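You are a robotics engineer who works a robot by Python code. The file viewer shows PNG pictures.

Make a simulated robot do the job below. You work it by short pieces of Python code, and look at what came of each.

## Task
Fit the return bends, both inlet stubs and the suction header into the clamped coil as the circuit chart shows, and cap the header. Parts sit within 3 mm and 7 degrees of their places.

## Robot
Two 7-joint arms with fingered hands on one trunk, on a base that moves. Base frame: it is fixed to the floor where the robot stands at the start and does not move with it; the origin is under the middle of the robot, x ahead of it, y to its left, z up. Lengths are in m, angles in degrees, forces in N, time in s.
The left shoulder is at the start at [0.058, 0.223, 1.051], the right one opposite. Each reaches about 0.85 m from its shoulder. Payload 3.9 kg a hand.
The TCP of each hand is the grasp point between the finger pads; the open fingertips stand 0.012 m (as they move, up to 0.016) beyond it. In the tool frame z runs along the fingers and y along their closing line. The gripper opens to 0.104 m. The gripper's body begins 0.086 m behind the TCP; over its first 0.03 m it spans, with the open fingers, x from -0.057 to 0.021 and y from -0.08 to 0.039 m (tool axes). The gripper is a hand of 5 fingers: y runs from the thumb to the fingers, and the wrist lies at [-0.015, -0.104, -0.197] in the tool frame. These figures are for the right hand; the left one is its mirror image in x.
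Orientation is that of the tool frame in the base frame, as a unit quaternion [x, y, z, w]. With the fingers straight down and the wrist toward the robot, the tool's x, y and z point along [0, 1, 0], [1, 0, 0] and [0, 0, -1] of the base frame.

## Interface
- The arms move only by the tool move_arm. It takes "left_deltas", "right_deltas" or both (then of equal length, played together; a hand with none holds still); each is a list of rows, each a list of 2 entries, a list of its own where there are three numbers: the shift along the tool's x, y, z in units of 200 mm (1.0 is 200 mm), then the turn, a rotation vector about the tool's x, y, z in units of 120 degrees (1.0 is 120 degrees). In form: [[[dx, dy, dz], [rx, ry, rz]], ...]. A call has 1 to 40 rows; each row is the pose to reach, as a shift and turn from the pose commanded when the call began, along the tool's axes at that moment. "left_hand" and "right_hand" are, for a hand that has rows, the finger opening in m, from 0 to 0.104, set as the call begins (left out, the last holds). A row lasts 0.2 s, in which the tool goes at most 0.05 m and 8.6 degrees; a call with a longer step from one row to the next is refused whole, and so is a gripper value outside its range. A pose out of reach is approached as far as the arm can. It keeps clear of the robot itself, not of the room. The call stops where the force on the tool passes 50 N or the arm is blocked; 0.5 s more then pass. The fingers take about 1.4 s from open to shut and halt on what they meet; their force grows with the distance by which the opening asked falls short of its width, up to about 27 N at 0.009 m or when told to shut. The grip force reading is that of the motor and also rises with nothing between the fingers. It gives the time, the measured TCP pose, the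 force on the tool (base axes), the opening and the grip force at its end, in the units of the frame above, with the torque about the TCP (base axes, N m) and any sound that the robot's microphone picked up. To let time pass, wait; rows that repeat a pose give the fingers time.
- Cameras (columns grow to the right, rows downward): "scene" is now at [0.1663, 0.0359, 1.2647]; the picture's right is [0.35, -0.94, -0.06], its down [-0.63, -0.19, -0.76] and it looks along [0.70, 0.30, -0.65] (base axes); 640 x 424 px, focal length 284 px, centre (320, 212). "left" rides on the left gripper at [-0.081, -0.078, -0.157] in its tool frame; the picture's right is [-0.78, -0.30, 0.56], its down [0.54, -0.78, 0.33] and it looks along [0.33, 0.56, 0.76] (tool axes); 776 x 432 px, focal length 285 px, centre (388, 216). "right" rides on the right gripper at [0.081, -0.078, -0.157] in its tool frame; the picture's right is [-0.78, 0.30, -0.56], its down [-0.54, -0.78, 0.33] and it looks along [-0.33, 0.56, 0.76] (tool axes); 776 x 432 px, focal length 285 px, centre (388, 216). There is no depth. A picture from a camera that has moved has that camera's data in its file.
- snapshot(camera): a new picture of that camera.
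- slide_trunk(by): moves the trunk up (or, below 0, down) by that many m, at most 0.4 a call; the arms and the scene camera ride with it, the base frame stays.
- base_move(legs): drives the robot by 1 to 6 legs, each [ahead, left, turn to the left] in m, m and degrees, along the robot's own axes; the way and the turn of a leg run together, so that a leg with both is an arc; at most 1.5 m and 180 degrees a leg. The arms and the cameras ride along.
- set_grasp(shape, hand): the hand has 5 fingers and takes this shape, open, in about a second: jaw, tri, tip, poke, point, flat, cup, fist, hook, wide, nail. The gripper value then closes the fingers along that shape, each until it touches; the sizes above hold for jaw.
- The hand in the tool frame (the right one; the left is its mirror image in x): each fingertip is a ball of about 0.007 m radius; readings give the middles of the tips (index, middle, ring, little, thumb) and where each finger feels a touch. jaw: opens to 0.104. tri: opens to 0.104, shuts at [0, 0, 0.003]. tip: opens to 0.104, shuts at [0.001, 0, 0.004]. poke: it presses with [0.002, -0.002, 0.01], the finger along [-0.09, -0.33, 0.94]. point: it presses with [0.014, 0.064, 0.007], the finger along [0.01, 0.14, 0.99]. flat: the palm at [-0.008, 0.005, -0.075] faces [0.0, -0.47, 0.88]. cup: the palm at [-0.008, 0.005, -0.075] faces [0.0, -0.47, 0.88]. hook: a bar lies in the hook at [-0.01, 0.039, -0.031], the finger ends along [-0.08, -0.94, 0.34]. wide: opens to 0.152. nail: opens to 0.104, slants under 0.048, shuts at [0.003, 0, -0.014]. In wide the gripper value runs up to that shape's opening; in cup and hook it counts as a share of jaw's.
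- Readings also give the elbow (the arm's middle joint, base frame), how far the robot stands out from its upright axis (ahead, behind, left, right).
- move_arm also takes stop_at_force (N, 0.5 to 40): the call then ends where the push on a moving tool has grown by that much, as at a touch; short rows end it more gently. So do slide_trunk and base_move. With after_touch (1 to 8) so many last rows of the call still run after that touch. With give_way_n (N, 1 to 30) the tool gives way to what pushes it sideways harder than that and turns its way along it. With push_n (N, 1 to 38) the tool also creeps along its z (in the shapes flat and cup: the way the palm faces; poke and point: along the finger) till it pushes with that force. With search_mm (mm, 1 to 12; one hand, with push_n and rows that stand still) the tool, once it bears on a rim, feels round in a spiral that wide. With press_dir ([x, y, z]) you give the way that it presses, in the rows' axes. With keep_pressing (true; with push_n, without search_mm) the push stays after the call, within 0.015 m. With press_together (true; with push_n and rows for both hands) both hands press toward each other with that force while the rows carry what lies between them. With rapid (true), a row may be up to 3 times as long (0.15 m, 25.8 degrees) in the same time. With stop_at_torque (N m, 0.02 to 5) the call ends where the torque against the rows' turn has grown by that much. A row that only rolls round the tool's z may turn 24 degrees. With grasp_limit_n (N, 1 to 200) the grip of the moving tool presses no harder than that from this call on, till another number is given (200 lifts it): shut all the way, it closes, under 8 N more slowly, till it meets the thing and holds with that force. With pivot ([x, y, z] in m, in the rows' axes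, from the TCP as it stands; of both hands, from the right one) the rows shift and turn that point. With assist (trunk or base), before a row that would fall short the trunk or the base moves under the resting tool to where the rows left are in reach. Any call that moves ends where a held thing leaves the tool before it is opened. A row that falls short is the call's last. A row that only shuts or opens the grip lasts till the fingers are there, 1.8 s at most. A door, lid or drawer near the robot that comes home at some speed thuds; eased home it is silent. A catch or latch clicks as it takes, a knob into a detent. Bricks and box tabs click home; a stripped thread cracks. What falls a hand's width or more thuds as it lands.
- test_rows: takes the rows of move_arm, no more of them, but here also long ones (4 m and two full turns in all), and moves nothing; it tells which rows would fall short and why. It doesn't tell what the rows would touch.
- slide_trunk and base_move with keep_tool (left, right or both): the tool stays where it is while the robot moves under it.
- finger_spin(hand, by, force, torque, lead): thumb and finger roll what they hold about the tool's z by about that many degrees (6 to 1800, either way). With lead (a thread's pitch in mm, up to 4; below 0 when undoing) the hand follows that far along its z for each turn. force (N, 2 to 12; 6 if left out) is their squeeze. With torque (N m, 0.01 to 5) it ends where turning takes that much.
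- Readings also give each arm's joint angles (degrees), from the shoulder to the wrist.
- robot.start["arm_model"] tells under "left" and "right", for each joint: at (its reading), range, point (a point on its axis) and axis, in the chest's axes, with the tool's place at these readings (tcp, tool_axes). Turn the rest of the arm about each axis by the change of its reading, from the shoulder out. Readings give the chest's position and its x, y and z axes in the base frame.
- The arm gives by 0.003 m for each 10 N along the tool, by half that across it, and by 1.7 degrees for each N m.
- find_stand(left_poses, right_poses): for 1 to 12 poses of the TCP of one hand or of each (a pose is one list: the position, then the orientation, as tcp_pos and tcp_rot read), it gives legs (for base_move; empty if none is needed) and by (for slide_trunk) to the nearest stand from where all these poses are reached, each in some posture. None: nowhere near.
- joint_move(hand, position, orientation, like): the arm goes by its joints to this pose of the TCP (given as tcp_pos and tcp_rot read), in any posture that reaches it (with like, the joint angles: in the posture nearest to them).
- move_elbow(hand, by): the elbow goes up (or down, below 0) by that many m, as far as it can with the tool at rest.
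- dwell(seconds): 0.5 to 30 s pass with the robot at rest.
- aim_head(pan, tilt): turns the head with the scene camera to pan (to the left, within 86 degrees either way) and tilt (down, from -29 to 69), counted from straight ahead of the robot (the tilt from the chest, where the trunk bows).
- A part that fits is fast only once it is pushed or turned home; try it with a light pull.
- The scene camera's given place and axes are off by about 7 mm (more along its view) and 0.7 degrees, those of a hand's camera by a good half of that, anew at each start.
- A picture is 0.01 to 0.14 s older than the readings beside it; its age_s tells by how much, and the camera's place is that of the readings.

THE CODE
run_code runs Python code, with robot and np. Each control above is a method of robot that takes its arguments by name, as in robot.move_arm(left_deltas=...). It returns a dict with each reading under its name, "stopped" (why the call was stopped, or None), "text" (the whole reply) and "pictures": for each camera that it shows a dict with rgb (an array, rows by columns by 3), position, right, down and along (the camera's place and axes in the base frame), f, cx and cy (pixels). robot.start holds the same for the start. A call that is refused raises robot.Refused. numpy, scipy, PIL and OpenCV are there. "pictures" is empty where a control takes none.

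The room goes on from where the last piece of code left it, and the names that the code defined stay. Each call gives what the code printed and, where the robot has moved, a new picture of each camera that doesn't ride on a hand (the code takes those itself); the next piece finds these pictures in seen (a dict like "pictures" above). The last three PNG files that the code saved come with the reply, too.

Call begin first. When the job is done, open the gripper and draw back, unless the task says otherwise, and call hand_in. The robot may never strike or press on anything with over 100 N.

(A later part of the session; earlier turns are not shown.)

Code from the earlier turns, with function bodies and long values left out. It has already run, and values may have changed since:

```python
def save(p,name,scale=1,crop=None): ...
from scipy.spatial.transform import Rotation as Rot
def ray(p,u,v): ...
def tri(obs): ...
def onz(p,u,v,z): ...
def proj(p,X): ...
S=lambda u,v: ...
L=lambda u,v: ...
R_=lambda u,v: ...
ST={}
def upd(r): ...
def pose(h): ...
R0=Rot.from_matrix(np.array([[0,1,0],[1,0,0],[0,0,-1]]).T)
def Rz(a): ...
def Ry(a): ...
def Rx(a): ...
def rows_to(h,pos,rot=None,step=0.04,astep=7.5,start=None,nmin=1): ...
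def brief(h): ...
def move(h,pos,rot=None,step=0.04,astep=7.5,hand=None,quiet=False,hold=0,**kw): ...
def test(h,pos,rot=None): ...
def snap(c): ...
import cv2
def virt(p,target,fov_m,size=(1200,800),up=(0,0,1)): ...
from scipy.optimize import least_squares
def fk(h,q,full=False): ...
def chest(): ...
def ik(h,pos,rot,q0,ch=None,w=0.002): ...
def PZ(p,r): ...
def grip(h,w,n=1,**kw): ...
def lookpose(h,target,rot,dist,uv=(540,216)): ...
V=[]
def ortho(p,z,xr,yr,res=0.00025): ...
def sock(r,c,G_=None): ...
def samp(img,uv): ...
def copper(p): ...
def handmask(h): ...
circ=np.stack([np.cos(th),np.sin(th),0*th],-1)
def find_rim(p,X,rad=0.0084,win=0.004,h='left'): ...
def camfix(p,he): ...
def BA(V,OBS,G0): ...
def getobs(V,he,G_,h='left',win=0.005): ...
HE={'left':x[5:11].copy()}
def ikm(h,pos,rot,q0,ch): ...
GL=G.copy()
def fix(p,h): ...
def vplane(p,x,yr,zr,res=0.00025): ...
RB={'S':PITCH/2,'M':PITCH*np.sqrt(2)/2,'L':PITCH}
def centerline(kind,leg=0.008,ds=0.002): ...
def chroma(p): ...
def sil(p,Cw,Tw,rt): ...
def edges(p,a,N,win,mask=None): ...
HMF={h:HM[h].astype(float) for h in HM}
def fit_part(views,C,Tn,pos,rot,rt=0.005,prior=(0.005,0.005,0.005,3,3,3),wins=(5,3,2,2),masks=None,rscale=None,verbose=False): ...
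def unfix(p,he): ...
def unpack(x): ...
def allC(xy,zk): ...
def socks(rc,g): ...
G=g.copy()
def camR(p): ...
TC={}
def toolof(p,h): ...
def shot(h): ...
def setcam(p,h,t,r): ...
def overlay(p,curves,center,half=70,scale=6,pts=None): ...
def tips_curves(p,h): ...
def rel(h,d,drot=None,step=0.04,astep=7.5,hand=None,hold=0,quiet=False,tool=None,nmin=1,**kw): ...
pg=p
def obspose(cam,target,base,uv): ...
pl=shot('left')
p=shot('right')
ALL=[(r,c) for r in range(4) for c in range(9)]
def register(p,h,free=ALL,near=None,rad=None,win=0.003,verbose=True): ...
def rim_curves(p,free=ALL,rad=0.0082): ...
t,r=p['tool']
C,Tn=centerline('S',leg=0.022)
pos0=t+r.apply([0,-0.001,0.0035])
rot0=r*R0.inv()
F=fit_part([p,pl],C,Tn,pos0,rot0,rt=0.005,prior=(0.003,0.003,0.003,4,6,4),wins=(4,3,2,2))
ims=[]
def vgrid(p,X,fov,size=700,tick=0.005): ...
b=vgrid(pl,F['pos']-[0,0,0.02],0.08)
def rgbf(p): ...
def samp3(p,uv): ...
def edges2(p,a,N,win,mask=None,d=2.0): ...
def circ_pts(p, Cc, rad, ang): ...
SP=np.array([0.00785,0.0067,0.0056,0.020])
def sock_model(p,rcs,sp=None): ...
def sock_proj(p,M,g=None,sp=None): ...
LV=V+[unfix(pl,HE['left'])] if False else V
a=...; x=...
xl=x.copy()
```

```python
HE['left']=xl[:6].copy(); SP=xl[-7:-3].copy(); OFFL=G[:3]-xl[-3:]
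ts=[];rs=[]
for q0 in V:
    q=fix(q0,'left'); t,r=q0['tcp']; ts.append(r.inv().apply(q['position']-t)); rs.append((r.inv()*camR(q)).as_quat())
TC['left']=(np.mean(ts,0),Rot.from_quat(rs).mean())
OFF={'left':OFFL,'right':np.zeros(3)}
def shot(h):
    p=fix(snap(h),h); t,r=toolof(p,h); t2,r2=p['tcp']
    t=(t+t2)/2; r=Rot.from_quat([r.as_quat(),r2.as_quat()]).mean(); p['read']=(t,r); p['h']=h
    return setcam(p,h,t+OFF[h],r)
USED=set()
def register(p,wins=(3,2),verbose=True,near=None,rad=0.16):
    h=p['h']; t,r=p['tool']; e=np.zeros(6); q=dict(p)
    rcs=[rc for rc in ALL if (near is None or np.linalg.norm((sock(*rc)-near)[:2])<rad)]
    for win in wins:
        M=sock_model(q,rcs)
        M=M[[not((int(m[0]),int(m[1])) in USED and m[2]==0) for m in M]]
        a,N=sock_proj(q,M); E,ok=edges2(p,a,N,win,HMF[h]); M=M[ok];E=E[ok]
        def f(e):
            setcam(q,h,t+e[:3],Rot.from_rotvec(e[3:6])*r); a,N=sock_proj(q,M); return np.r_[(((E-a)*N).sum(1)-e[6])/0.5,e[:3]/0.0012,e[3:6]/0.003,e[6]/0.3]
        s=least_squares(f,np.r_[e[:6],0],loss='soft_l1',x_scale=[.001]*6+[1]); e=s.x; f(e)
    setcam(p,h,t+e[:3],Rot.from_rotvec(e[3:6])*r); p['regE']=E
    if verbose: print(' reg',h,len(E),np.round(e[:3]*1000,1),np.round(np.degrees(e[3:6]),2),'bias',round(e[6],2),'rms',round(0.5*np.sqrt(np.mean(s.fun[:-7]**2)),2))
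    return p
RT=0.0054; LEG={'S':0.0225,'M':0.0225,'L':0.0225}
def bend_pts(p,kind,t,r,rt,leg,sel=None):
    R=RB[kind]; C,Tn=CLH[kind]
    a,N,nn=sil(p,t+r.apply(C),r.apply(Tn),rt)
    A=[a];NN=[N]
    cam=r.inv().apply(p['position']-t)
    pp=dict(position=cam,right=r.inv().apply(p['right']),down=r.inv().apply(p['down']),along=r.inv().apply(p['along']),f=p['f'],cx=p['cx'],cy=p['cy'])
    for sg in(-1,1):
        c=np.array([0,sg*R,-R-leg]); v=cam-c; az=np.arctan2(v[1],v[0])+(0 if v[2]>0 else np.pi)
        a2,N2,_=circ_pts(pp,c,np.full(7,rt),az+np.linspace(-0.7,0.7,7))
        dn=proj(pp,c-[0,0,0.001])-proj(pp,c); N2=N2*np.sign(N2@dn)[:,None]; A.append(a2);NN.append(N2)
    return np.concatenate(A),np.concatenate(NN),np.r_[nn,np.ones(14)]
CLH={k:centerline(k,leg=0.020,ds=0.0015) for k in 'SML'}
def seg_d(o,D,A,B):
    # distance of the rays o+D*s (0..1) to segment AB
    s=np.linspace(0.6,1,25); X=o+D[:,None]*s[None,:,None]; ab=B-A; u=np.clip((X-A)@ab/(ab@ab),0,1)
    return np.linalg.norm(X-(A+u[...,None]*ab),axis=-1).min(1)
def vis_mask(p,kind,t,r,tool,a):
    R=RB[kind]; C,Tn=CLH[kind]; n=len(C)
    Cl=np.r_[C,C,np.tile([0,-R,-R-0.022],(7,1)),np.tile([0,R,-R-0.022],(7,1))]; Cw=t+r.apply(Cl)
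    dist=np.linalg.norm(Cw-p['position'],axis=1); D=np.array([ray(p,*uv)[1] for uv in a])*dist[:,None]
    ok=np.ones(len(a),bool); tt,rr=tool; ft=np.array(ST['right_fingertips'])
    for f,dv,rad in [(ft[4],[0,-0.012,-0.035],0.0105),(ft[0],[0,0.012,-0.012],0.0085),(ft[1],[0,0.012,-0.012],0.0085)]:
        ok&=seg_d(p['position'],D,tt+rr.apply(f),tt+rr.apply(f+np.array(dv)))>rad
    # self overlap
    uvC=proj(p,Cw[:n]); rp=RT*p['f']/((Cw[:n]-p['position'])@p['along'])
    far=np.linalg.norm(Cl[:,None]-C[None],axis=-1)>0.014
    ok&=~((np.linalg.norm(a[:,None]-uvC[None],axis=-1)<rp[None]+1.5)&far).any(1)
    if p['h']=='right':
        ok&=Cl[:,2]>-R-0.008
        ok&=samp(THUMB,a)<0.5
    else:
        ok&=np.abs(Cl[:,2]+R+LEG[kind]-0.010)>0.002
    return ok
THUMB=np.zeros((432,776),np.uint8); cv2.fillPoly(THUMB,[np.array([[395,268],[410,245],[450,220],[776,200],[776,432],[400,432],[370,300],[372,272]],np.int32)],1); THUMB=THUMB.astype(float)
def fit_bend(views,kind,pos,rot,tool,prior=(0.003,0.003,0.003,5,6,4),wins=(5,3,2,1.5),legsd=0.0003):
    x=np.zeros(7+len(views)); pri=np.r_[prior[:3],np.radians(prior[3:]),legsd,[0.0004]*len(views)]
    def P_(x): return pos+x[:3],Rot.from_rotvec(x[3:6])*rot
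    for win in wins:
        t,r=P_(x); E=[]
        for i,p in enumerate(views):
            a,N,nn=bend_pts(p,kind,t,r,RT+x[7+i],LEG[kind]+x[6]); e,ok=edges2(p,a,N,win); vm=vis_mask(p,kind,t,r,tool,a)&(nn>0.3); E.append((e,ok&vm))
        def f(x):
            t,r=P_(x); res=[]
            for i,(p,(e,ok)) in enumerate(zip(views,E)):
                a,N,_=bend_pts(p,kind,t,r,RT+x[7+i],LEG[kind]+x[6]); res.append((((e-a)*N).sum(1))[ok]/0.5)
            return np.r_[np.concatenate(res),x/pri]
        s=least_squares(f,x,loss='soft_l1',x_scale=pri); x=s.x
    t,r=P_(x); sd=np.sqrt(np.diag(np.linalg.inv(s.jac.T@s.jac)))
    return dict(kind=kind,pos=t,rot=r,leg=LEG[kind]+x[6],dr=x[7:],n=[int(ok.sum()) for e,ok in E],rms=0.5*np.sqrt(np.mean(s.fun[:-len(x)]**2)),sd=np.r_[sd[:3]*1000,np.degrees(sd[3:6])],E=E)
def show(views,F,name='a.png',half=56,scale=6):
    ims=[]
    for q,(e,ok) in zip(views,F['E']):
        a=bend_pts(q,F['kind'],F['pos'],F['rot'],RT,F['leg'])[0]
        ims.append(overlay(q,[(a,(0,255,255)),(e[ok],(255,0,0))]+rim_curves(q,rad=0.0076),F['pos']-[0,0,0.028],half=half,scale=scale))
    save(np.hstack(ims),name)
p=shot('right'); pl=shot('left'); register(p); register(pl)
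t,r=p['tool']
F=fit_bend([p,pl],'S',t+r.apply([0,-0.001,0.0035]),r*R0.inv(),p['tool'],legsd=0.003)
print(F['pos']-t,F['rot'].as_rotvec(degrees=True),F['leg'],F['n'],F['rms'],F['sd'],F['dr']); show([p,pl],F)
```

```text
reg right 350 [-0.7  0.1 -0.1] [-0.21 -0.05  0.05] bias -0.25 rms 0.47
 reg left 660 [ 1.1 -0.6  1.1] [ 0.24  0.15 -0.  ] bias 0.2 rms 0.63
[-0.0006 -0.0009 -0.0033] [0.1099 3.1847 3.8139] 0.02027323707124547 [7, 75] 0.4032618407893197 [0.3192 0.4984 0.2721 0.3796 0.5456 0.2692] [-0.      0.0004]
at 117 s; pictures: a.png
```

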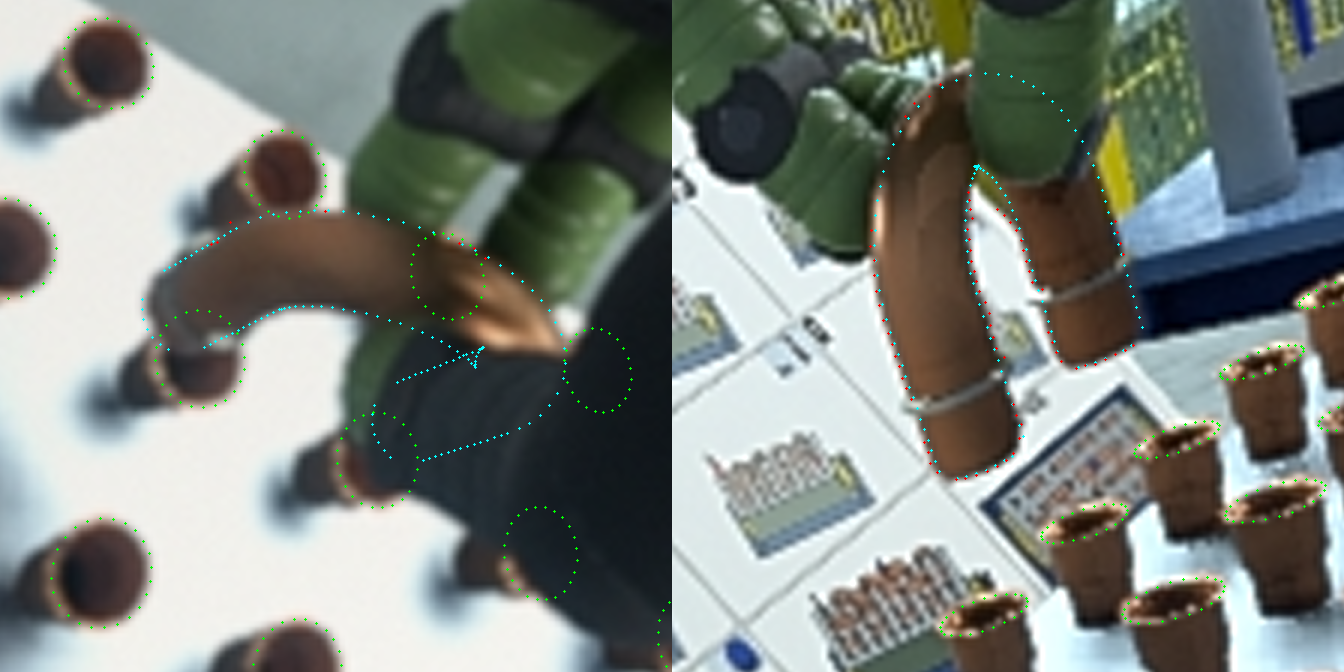

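```python
import inspect
def edges2(p,a,N,win,mask=None,d=2.0,kmin=0.085,gmin=0.04):
    k=chroma(p); s=np.arange(-win-2,win+2.01,0.25); ii=np.arange(len(a))
    pr=samp(k,a[:,None]+N[:,None]*s[None,:,None]); g=pr[:,:-12]-pr[:,12:]; sc=s[6:-6]
    g2=g*(np.abs(sc)<=win)*(1-0.3*(sc/win)**2); j=g2.argmax(1); gm=g2[ii,j]; off=sc[j]
    s2=np.arange(-d,d+0.01,0.25)
    for it in range(2):
        c=samp3(p,a[:,None]+N[:,None]*(off[:,None]+s2)[...,None]); ci=c[:,:2].mean(1); co=c[:,-2:].mean(1); dc=ci-co; n2=(dc**2).sum(1)
        al=np.clip(((c-co[:,None])*dc[:,None]).sum(-1)/(n2[:,None]+1e-6),0,1)
        off=off+np.clip(np.trapezoid(al,s2,axis=1)-d,-1.2,1.2)
    e=a+N*off[:,None]; kin=samp(k,e-N*2.5); kout=samp(k,e+N*2.0); H,W=k.shape
    if p.get('h')=='right' and mask is None: kmin=0.04;gmin=0.025
    ok=(gm>gmin)&(kin>kmin)&(kout<0.05)&(kin>kout+0.035)&(n2>20**2)&(np.abs(off)<win+0.3)&(e[:,0]>4)&(e[:,1]>4)&(e[:,0]<W-4)&(e[:,1]<H-4)
    if mask is not None: ok&=samp(mask,e)<0.5
    return e,ok
LEG={k:0.020 for k in 'SML'}; CLH={k:centerline(k,leg=0.0185,ds=0.0015) for k in 'SML'}
def measure(kind,guess=None,name='a.png',verbose=True,**kw):
    p=shot('right'); pl=shot('left'); register(p,verbose=verbose); register(pl,verbose=verbose); t,r=p['tool']
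    gp,gr=guess if guess else (np.array([0,-0.001,0.0035]),R0.inv())
    F=fit_bend([p,pl],kind,t+r.apply(gp),r*gr,p['tool'],**kw)
    F['in']=(r.inv().apply(F['pos']-t),r.inv()*F['rot']); F['views']=[p,pl]
    print(' part in tool',np.round(F['in'][0]*1000,1),np.round((R0*F['in'][1]).as_rotvec(degrees=True),1),'leg',round(F['leg']*1000,1),'n',F['n'],'rms',round(F['rms'],2),'sd',np.round(F['sd'],1),np.round(F['dr']*1000,1))
    if name: show([p,pl],F,name)
    return F
F0=measure('S'); print(ST['right_fingertips'])
move('right',[0.52,0.66,1.05],Rz(-20)*R0); F1=measure('S',name='b.png')
move('right',[0.52,0.66,1.05],Rz(75)*R0); F2=measure('S',name='c.png')
```

```text
reg right 360 [-0.7  0.1 -0. ] [-0.21 -0.04  0.05] bias -0.23 rms 0.47
 reg left 705 [ 1.1 -0.7  1.1] [ 0.26  0.14 -0.  ] bias 0.23 rms 0.63
 part in tool [-0.5 -0.9  3.5] [0.5 3.1 4. ] leg 20.0 n [27, 75] rms 0.42 sd [0.2 0.3 0.2 0.4 0.5 0.3] [0.3 0.4]
[[0.0106, 0.0083, 0.0037], [-0.0085, 0.0096, 0.0033], [-0.0248, -0.0038, -0.0662], [-0.037, -0.006, -0.0694], [-0.0005, -0.0118, 0.0025]]
right t 118.3 pos [0.5191, 0.6588, 1.0497] rot [  0.1   0.2 -20.1] F [-0.1, 0.2, -0.4] w 0.0067 g 15.3 j [105.4, -6.1, -89.0, 87.6, 68.5, -104.1, 109.7] stop None
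 reg right 125 [-0.5 -0.  -0.8] [-0.02 -0.05  0.02] bias -0.41 rms 0.46
 reg left 665 [ 0.8 -0.9  1.2] [0.22 0.17 0.03] bias 0.17 rms 0.62
 part in tool [-0.8 -1.5  2.3] [0.9 1.7 4.2] leg 20.9 n [25, 72] rms 0.41 sd [0.2 0.3 0.3 0.7 0.6 0.3] [0.  0.4]
right t 121.3 pos [0.5195, 0.6596, 1.0506] rot [ 0.2 -0.2 75.1] F [0.1, -0.7, 0.4] w 0.006 g 14.7 j [96.1, 12.9, -80.3, 90.4, 91.6, -63.2, 3.4] stop None
 reg right 167 [-0.5 -0.1 -0.7] [ 0.06 -0.12 -0.11] bias -0.32 rms 0.47
 reg left 648 [ 0.7 -0.7  1.4] [0.26 0.07 0.01] bias 0.21 rms 0.59
 part in tool [-0.8 -0.8  2.6] [-1.7  1.4 -0.9] leg 21.3 n [32, 58] rms 0.38 sd [0.2 0.2 0.2 0.5 0.5 0.3] [0.2 0.4]
at 121 s; pictures: scene, a.png, b.png, c.png
```

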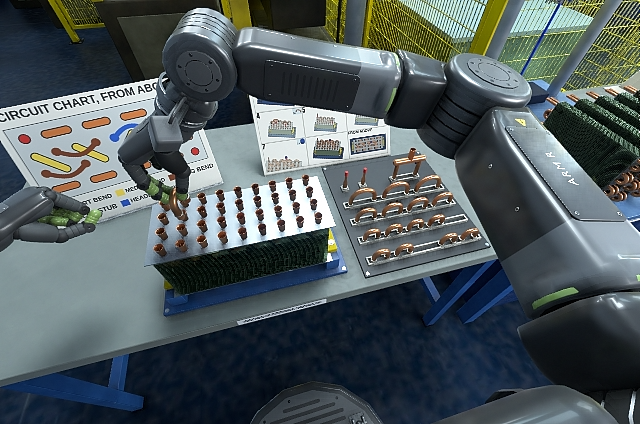

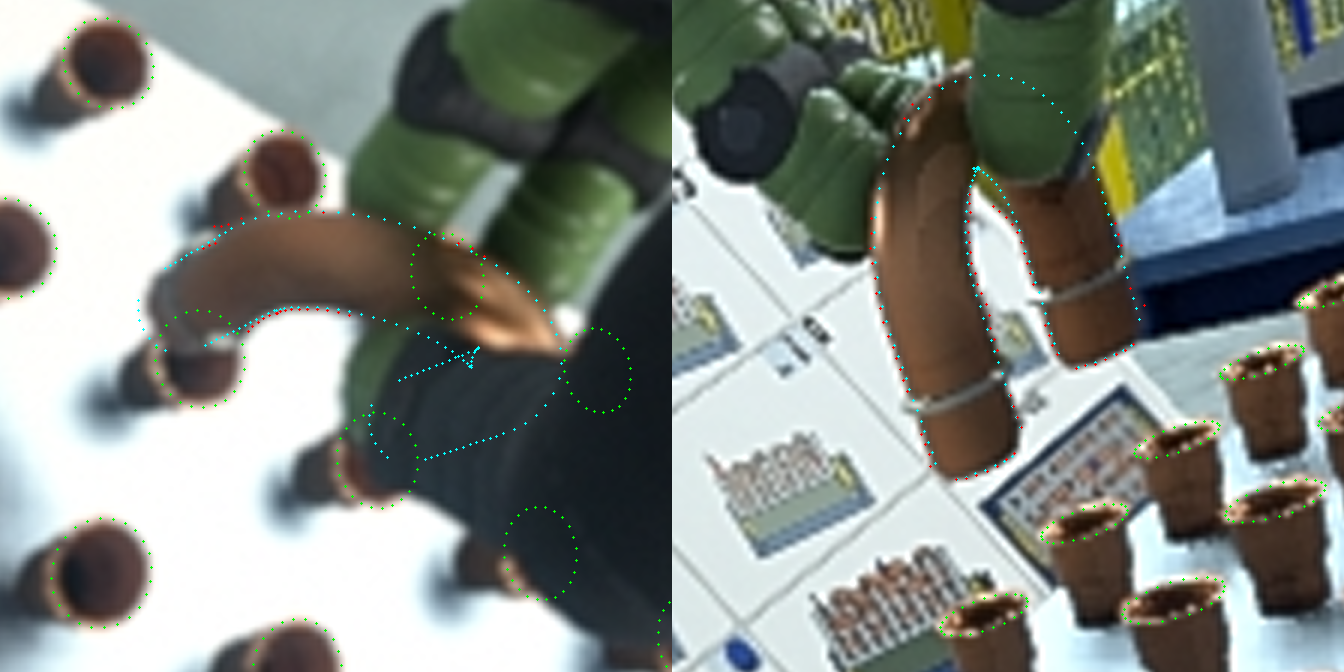

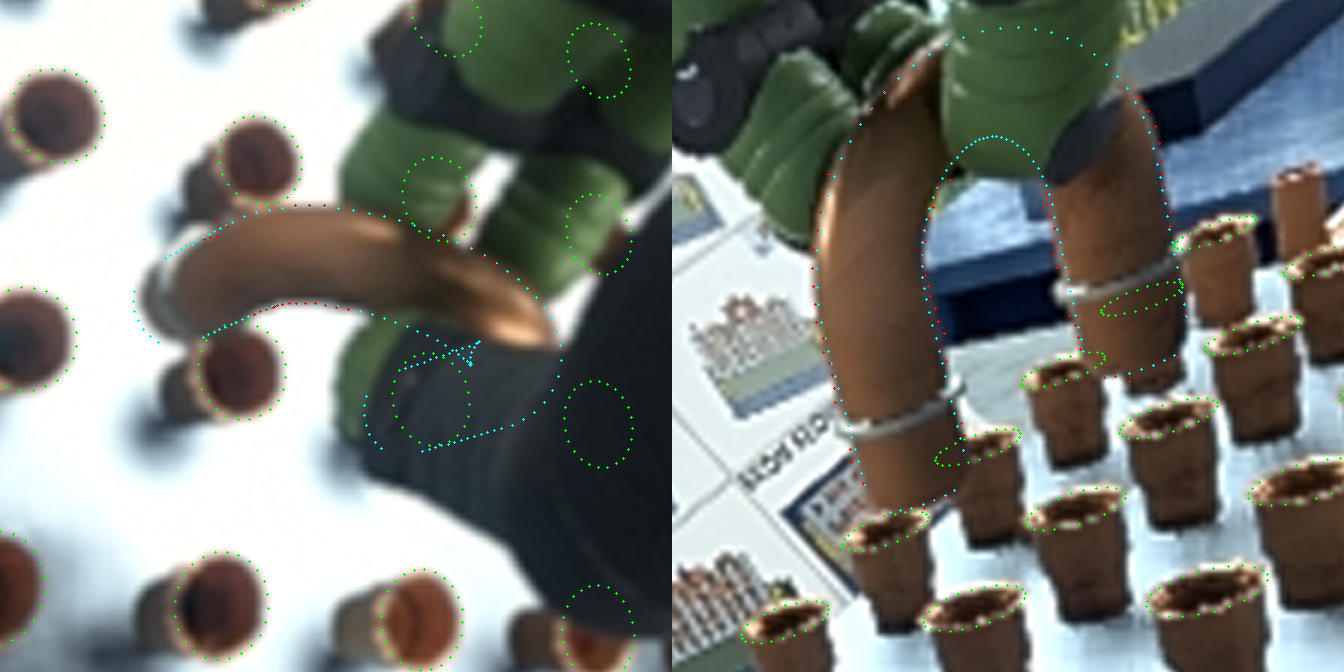

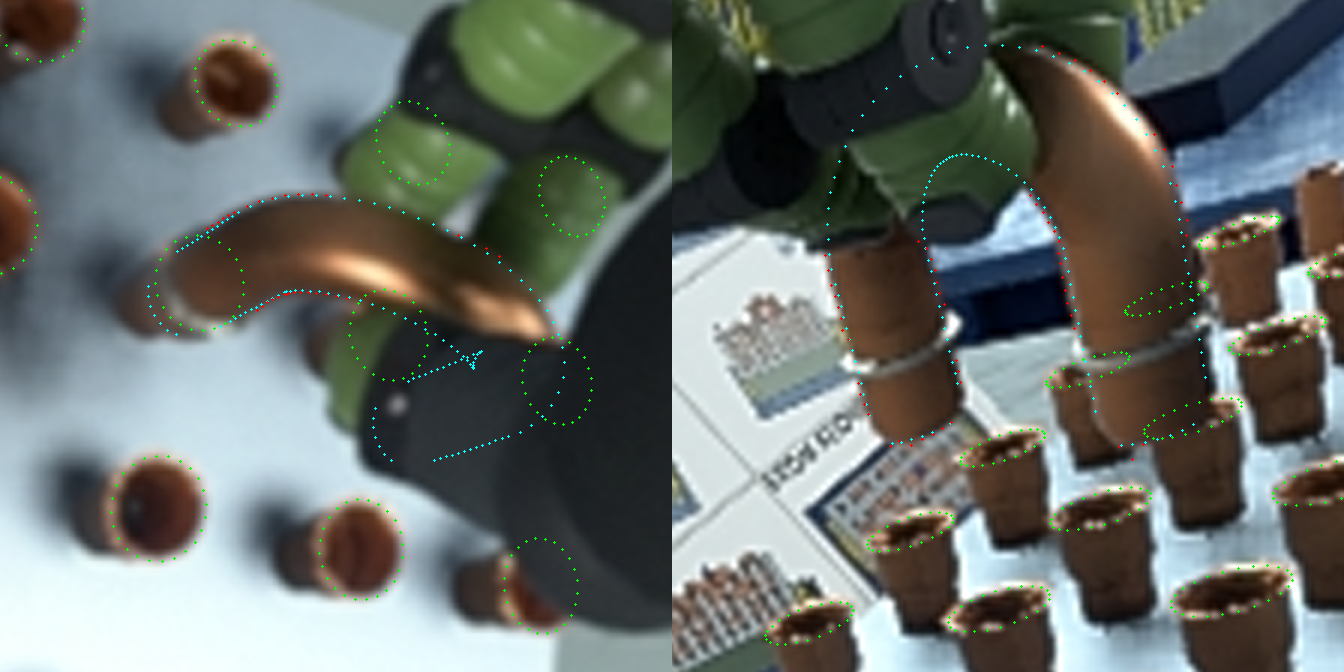

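```python
print(ST['right_fingertips'],ST.get('right_touch'))
move('right',[0.55,0.65,1.05],Rz(0)*R0); F3=measure('S',name=None); print(ST['right_fingertips'],ST.get('right_touch'))
ims=[]
for q in [pg]+[f['views'][0] for f in (F0,F1,F2,F3)]:
    im=cv2.resize(q['rgb'][225:300,315:405],None,fx=5.5,fy=5.5,interpolation=cv2.INTER_CUBIC)
    for k in range(0,500,55): cv2.line(im,(k,0),(k,500),(0,255,255),1); cv2.line(im,(0,k),(500,k),(0,255,255),1)
    ims.append(im)
ims.append(ims[0]*0)
save(np.vstack([np.hstack(ims[:3]),np.hstack(ims[3:])]),'a.png')
```

```text
[[0.0086, 0.0088, 0.0042], [-0.0079, 0.0109, 0.0033], [-0.0248, -0.0038, -0.0662], [-0.037, -0.006, -0.0694], [0.0004, -0.0119, 0.0027]] [[0.0086, 0.005, 0.004], [-0.0088, 0.005, 0.003], None, None, [0.0011, -0.0073, 0.0028]]
right t 124.1 pos [0.5507, 0.651, 1.0491] rot [-0.2 -0.2 -0.2] F [-0.6, -0.4, 0.0] w 0.0054 g 15.1 j [106.4, 1.5, -90.8, 90.9, 66.7, -89.2, 90.0] stop None
 reg right 347 [-0.7  0.4  0.2] [-0.15  0.01  0.07] bias -0.22 rms 0.46
 reg left 703 [ 1.1 -1.   1. ] [ 0.22  0.14 -0.03] bias 0.19 rms 0.61
 part in tool [-0.8 -0.1  4. ] [-1.2  4.2  2.9] leg 20.3 n [26, 79] rms 0.35 sd [0.2 0.3 0.3 0.5 0.5 0.2] [0.2 0.3]
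[[0.0086, 0.0088, 0.0042], [-0.0076, 0.0101, 0.0039], [-0.0248, -0.0038, -0.0662], [-0.037, -0.006, -0.0694], [-0.0002, -0.0123, 0.0032]] [[0.0076, 0.0044, 0.004], [-0.008, 0.0063, 0.0028], None, None, [0.0011, -0.0075, 0.0022]]
at 124 s; pictures: scene, a.png
```

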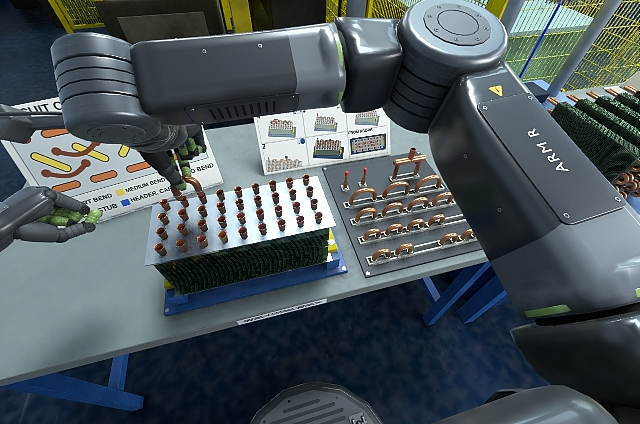

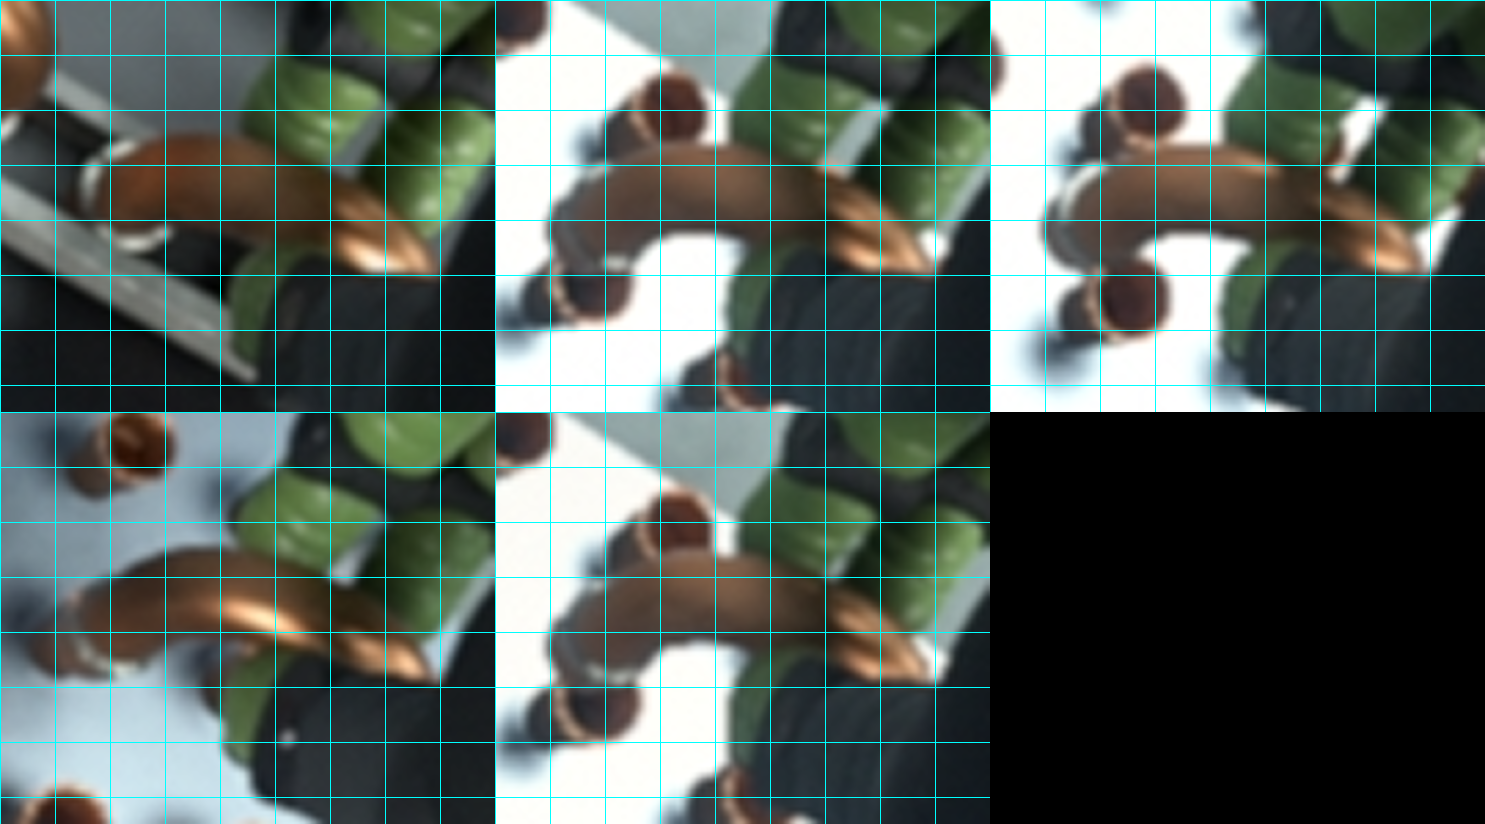

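```python
def target(a,b,yaw_hint=0):
    A,B=sock(*a),sock(*b); d=B-A; yaw=np.degrees(np.arctan2(d[1],d[0]))-90
    yaw=(yaw-yaw_hint+90)%180-90+yaw_hint
    return (A+B)/2,Rz(yaw)
def goal_tool(kind,inn,mid,rot,h):
    apex=mid+[0,0,h+RB[kind]+LEG[kind]]; r=rot*inn[1].inv(); return apex-r.apply(inn[0]),r
def legs_err(F,mid,rot):
    k=F['kind']; out=[]
    for sg in(1,-1): out.append((F['pos']+F['rot'].apply([0,sg*RB[k],-RB[k]-LEG[k]])-(mid+rot.apply([0,sg*RB[k],0])))*1000)
    return np.round(out,1).tolist(),np.round((F['rot']*rot.inv()).as_rotvec(degrees=True),1)
def go_rel(p,tg,**kw):
    t,r=p['tool']; return rel('right',tg[0]-t,tg[1]*r.inv(),tool=(t,r),**kw)
mid,rot=target((0,1),(0,2))
inn=(np.array([-0.0007,-0.0005,0.0035]),R0.inv()*Rot.from_rotvec([-0.5,3.2,2.2],degrees=True))
go_rel(F3['views'][0],goal_tool('S',inn,mid,rot,0.012),step=0.015)
F=measure('S',inn,prior=(0.001,0.001,0.001,2,2,2)); print(legs_err(F,mid,rot))
go_rel(F['views'][0],goal_tool('S',F['in'],mid,rot,0.005),step=0.004)
F=measure('S',inn,name='b.png',prior=(0.001,0.001,0.001,2,2,2)); print(legs_err(F,mid,rot))
```

```text
right t 125.5 pos [0.5943, 0.6622, 1.0133] rot [ 0.6 -3.2 -1.8] F [0.3, -0.2, -0.2] w 0.0057 g 15.2 j [102.0, -1.5, -94.5, 82.8, 59.8, -83.9, 89.3] stop None
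 reg right 318 [ 0.6 -0.6 -0.3] [-0.09  0.05  0.03] bias -0.17 rms 0.57
 reg left 740 [ 1.  -1.1  1.1] [ 0.24  0.2  -0.01] bias 0.25 rms 0.59
 part in tool [-0.5 -0.6  2.9] [0.  4.9 2.8] leg 20.6 n [31, 75] rms 0.23 sd [0.3 0.3 0.4 0.5 0.8 0.3] [0.2 0.3]
([[-2.0, -0.2, 13.2], [-1.4, -0.2, 12.8]], array([0.5, 1.8, 1. ]))
right t 126.3 pos [0.5955, 0.6643, 1.0046] rot [ 0.1 -4.6 -2.8] F [0.7, -0.7, -0.2] w 0.0057 g 15.2 j [98.8, -2.2, -92.9, 83.0, 54.9, -86.6, 90.2] stop None
 reg right 300 [ 0.7 -0.9 -0.2] [-0.13  0.05  0.08] bias -0.05 rms 0.57
 reg left 747 [ 0.9 -1.1  1.1] [0.26 0.19 0.01] bias 0.25 rms 0.59
 part in tool [-0.7 -0.7  2.9] [-0.1  4.8  2. ] leg 20.0 n [32, 56] rms 0.17 sd [0.3 0.4 0.4 1.4 1.3 0.4] [0.3 0.3]
([[0.0, 0.9, 4.7], [-0.5, 0.9, 4.8]], array([-0.1,  0.2, -0.9]))
at 126 s; pictures: scene, a.png, b.png
```

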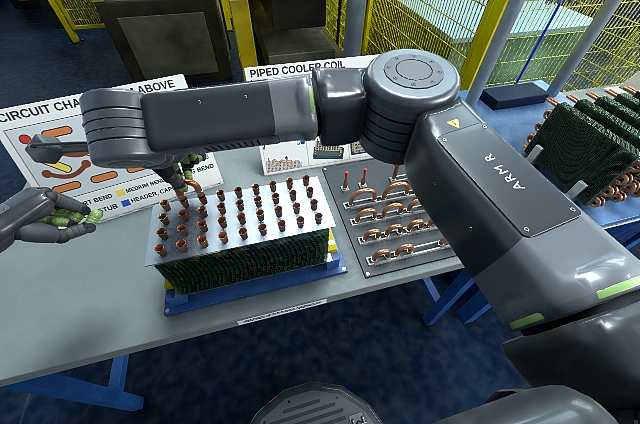

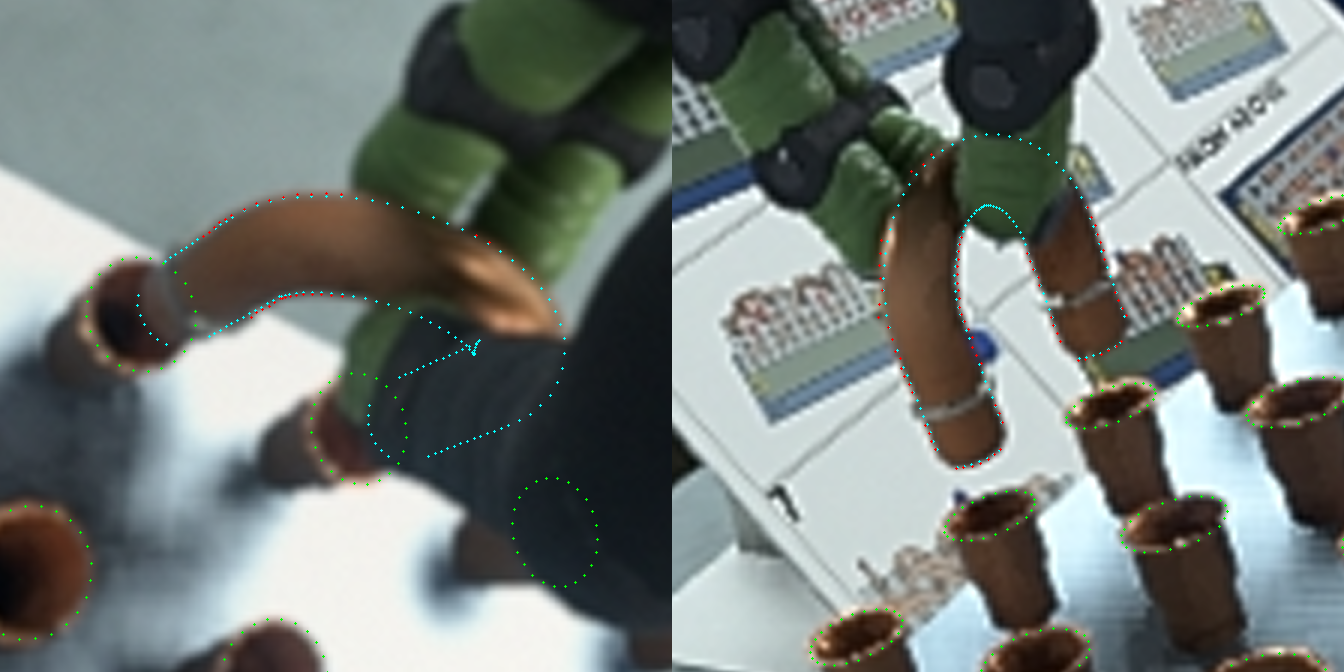

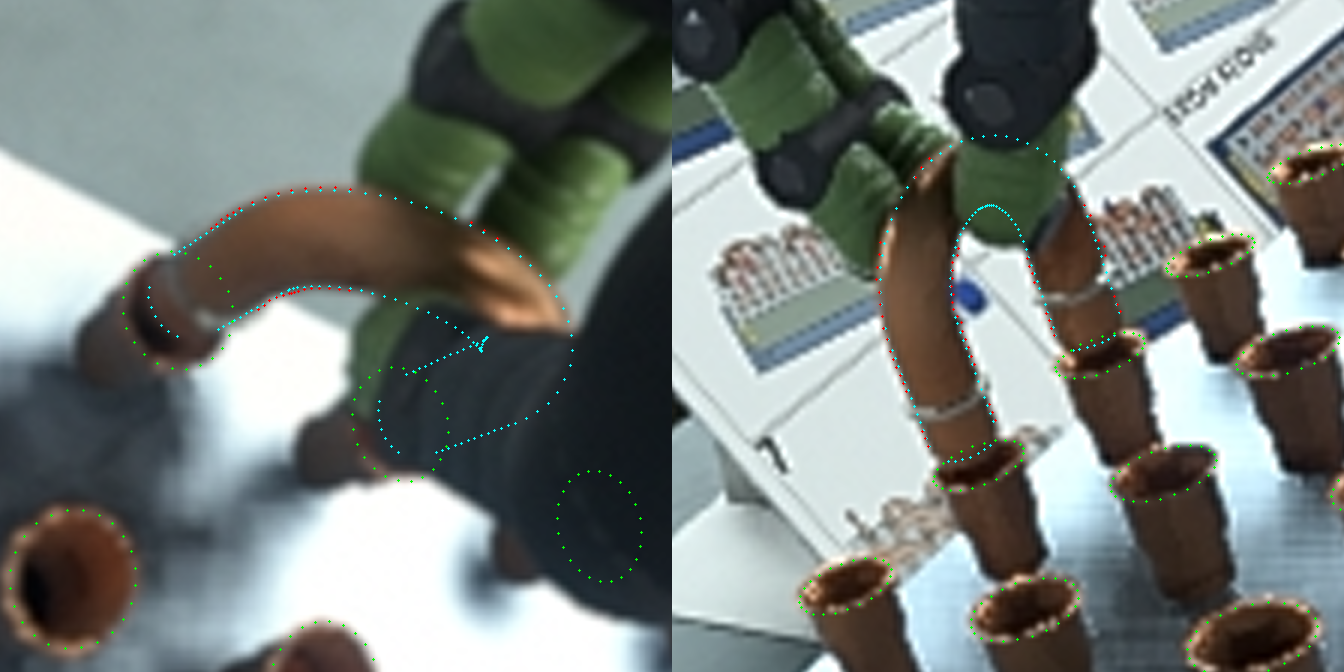

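```python
def mf(): return ST.get('right_mean force',ST['right_force'])
rel('right',[0.0002,-0.0008,-0.003],step=0.002,hold=2); print(mf())
for k in range(6):
    r=rel('right',[0,0,-0.0025],step=0.00125,hold=3,stop_at_force=8,quiet=True); print(ST['right_tcp_pos'],mf(),ST['right_torque'],r.get('sound'),r['stopped'])
    if r['stopped'] or mf()[2]>6: break
print(r['text'])
Fp=F
F=measure('S',Fp['in'],prior=(0.001,0.001,0.002,2,3,2)); print(legs_err(F,mid,rot))
```

```text
right t 127.2 pos [0.5962, 0.6616, 1.0028] rot [ 0.1 -4.6 -2.8] F [0.5, -0.5, -0.7] w 0.0065 g 14.5 j [98.6, -2.1, -93.0, 83.0, 54.7, -86.4, 90.2] stop None
[-0.02, 0.35, -0.01]
[0.5949, 0.6628, 0.9998] [-0.09, 0.07, 0.02] [0.01, 0.06, 0.06] None None
[0.5949, 0.6613, 0.9982] [-0.52, 0.34, 0.17] [0.0, 0.02, 0.05] None None
[0.5954, 0.6617, 0.9958] [-0.32, 0.73, -0.07] [0.01, 0.03, -0.01] None None
[0.5942, 0.6627, 0.9917] [-0.22, 0.92, 0.7] [0.05, 0.01, -0.02] None None
[0.5953, 0.6621, 0.9907] [1.03, 2.57, 4.63] [0.05, 0.01, 0.02] None None
[0.5958, 0.6629, 0.9915] [1.06, 2.03, 6.67] [-0.03, -0.02, 0.02] None None
time_s: 134.7
left_tcp_pos: [0.5478, 0.8067, 0.9825]
left_tcp_rot: [0.858, 0.419, 0.013, 0.297]
left_force: [0.7, 0.6, 0.1]
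left_mean force: [-0.35, 0.0, 0.13]
left_torque: [0.0, 0.0, 0.02]
left_gripper_width: 0.0
left_grip_force: 0.1
left_shape: fist
left_fingertips: [[-0.007, -0.0051, -0.058], [0.0097, -0.0069, -0.0571], [0.0247, -0.0103, -0.0633], [0.0376, -0.0101, -0.0668], [-0.0198, 0.018, -0.0198]]
left_joint angles: [-66.8, 98.9, 52.1, 110.7, 164.1, -16.9, -69.3]
left_elbow: [0.1668, 1.0872, 1.1789]
right_tcp_pos: [0.5958, 0.6629, 0.9915]
right_tcp_rot: [0.724, 0.689, 0.032, 0.03]
right_force: [0.4, 2.5, 6.7]
right_mean force: [1.06, 2.03, 6.67]
right_torque: [-0.03, -0.02, 0.02]
right_gripper_width: 0.0065
right_grip_force: 14.6
right_shape: tri
right_fingertips: [[0.0078, 0.0078, 0.0043], [-0.0091, 0.009, 0.0026], [-0.0248, -0.0038, -0.0662], [-0.037, -0.006, -0.0694], [0.0003, -0.0114, 0.003]]
right_touch: [[0.0083, 0.0043, 0.0039], [-0.0096, 0.0048, 0.0035], -, -, [0.0014, -0.0068, 0.0025]]
right_joint angles: [97.3, -1.9, -93.8, 83.5, 53.3, -85.9, 91.1]
right_elbow: [0.4294, 0.3487, 1.1968]
right joints allow a turn about the tool's z of: [50.0, -140.0]
trunk travel left (down, up): [-0.282, 0.109]
robot x, y, heading: [0.0812, 0.5418, 0.1]
stands out: [0.563, 0.376, 0.616, 0.277]
chest position: [0.0625, 0.5438, 1.1697]
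chest axes: [[0.9991, 0.0022, -0.0432], [-0.0024, 1.0, -0.0026], [0.0432, 0.0027, 0.9991]]
head pan, tilt: [-14.9, 48.0]
 reg right 253 [-0.4 -0.6 -0.4] [-0.06  0.09  0.08] bias 0.07 rms 0.58
 reg left 729 [ 1.  -1.1  1.2] [ 0.27  0.16 -0.01] bias 0.27 rms 0.6
 part in tool [-0.6 -0.9  1.6] [0.3 5.2 2.4] leg 20.0 n [31, 51] rms 0.44 sd [0.4 0.5 0.5 1.5 1.5 0.5] [0.2 0.4]
([[-0.3, 0.1, -7.6], [-0.6, 0.1, -7.9]], array([ 0.4,  0.4, -0.5]))
at 135 s; pictures: scene, a.png
```

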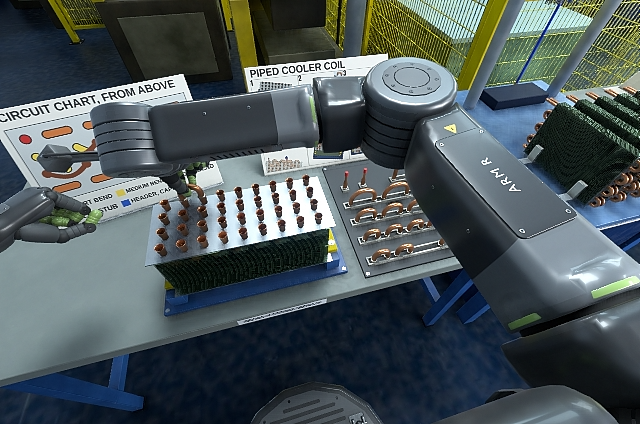

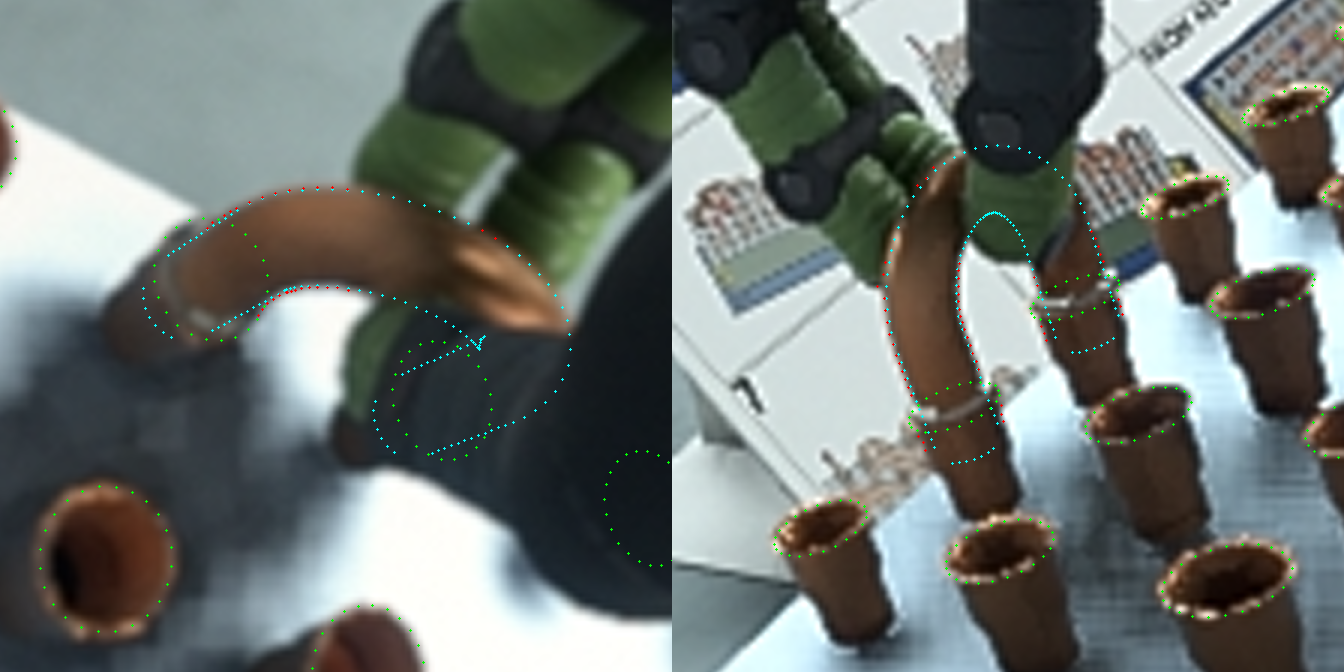

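```python
USED|={(0,1),(0,2)}
pl_a=F['views'][1]
grip('right',0.0,grasp_limit_n=27)
for k in range(2):
    r=rel('right',[0,-0.0002,-0.002],step=0.001,hold=3,stop_at_force=8,quiet=True); print(ST['right_tcp_pos'],mf(),ST['right_torque'],[l for l in r['text'].split('\n') if 'sound' in l or 'heard' in l],r['stopped'],ST['right_touch'])
    if r['stopped'] or mf()[2]>13: break
F=measure('S',F['in'],prior=(0.001,0.001,0.002,2,3,2),name=None); print(legs_err(F,mid,rot))
save(np.hstack([vgrid(pl_a,mid+[0,0,0.01],0.07),vgrid(F['views'][1],mid+[0,0,0.01],0.07)]),'a.png')
```

```text
right t 136.9 pos [0.5949, 0.6629, 0.9868] rot [ 0.1 -4.9 -2.9] F [0.3, 0.2, -0.3] w 0.0 g 26.9 j [97.0, -2.0, -94.0, 83.5, 53.0, -85.8, 91.3] stop stopped in row 1 (right hand): the held thing left the tool; the commanded pose is now the measured one
[0.5949, 0.6629, 0.9868] [1.51, 1.21, 3.77] [0.01, -0.02, -0.02] [] stopped in row 1 (right hand): the held thing left the tool; the commanded pose is now the measured one [[0.0083, 0.0043, 0.0039], [-0.0096, 0.0048, 0.0035], None, None, [0.0014, -0.0068, 0.0025]]
 reg right 239 [ 0.4 -0.9  0.4] [-0.08  0.04  0.06] bias 0.09 rms 0.58
 reg left 698 [ 1.  -1.2  1.2] [ 0.27  0.14 -0.02] bias 0.28 rms 0.6
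 part in tool [-0.6 -1.1  1.3] [1.3 4.8 3.3] leg 20.0 n [9, 17] rms 0.66 sd [0.9 0.7 2.  2.  1.8 0.7] [0.2 1.1]
([[-0.4, 0.4, -11.0], [-0.2, 0.4, -11.7]], array([ 1.3, -0.1,  0.4]))
at 138 s; pictures: scene, a.png
```

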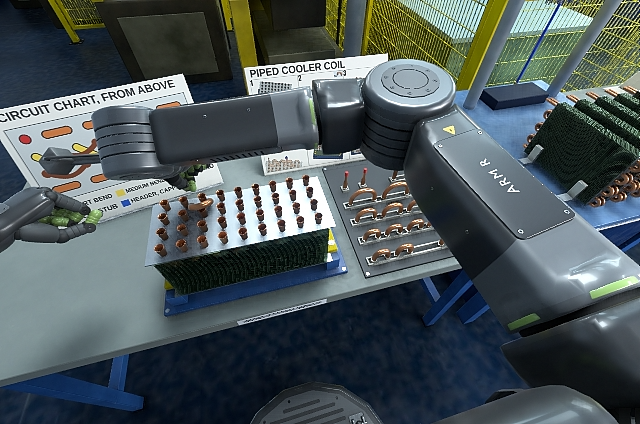

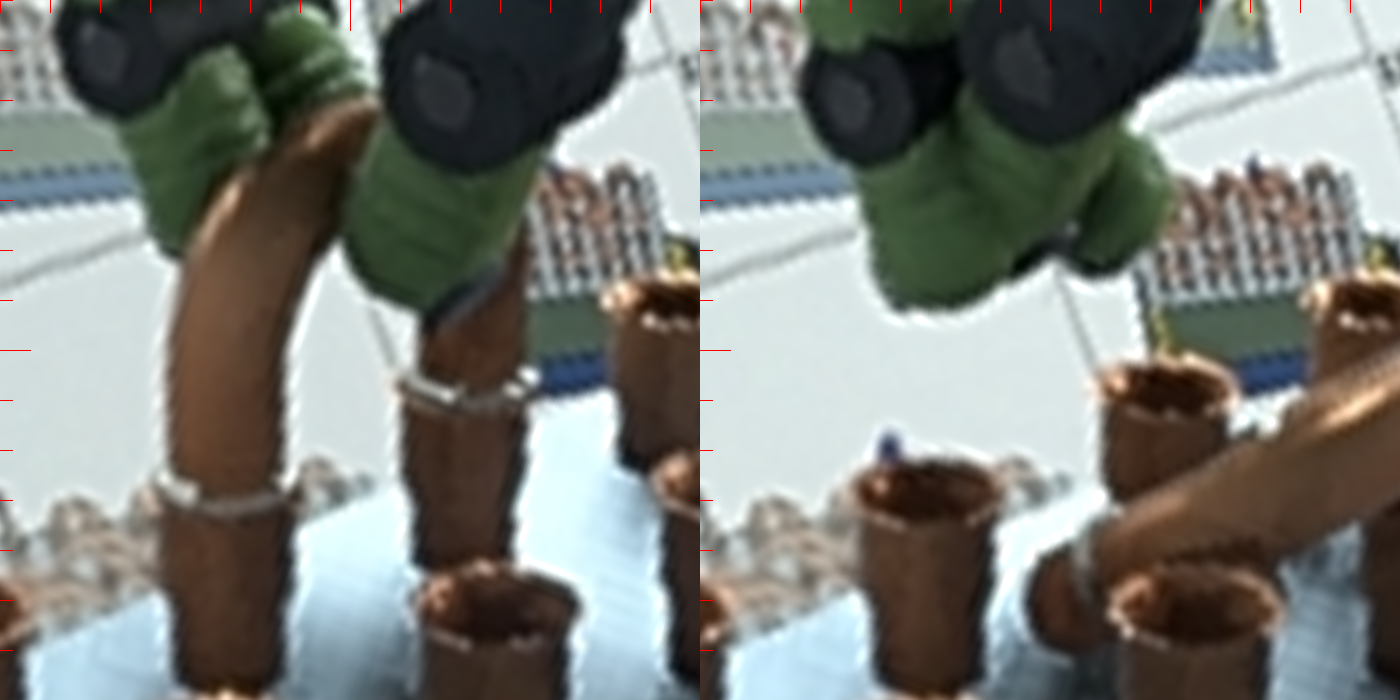

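```python
USED-={(0,1),(0,2)}
rel('right',[0,0,0.04],step=0.01,grasp_limit_n=10)
move('right',[0.58,0.60,1.04],R0)
p=shot('right'); pl=shot('left'); register(p); register(pl)
X=sock(1,2)
save(np.hstack([virt(p,X,0.14,(750,750),up=(1,0,0))['rgb'],virt(pl,X,0.14,(750,750))['rgb']]),'a.png')
```

```text
right t 141.1 pos [0.5967, 0.6616, 1.027] rot [ 0.1 -4.9 -2.9] F [0.1, 0.2, 0.3] w 0.0 g 9.7 j [100.0, -1.9, -90.5, 82.8, 55.7, -88.4, 88.4] stop None
right t 142.6 pos [0.5782, 0.5983, 1.0387] rot [ 0.   0.  -0.2] F [-0.4, -0.7, -0.7] w 0.0 g 10.4 j [100.7, 9.8, -87.6, 94.0, 61.5, -89.5, 84.1] stop None
 reg right 354 [-0.2 -0.4 -0.1] [-0.3  -0.07 -0.01] bias -0.2 rms 0.58
 reg left 691 [ 0.9 -1.2  1.3] [0.29 0.15 0.  ] bias 0.22 rms 0.62
at 143 s; pictures: scene, a.png
```

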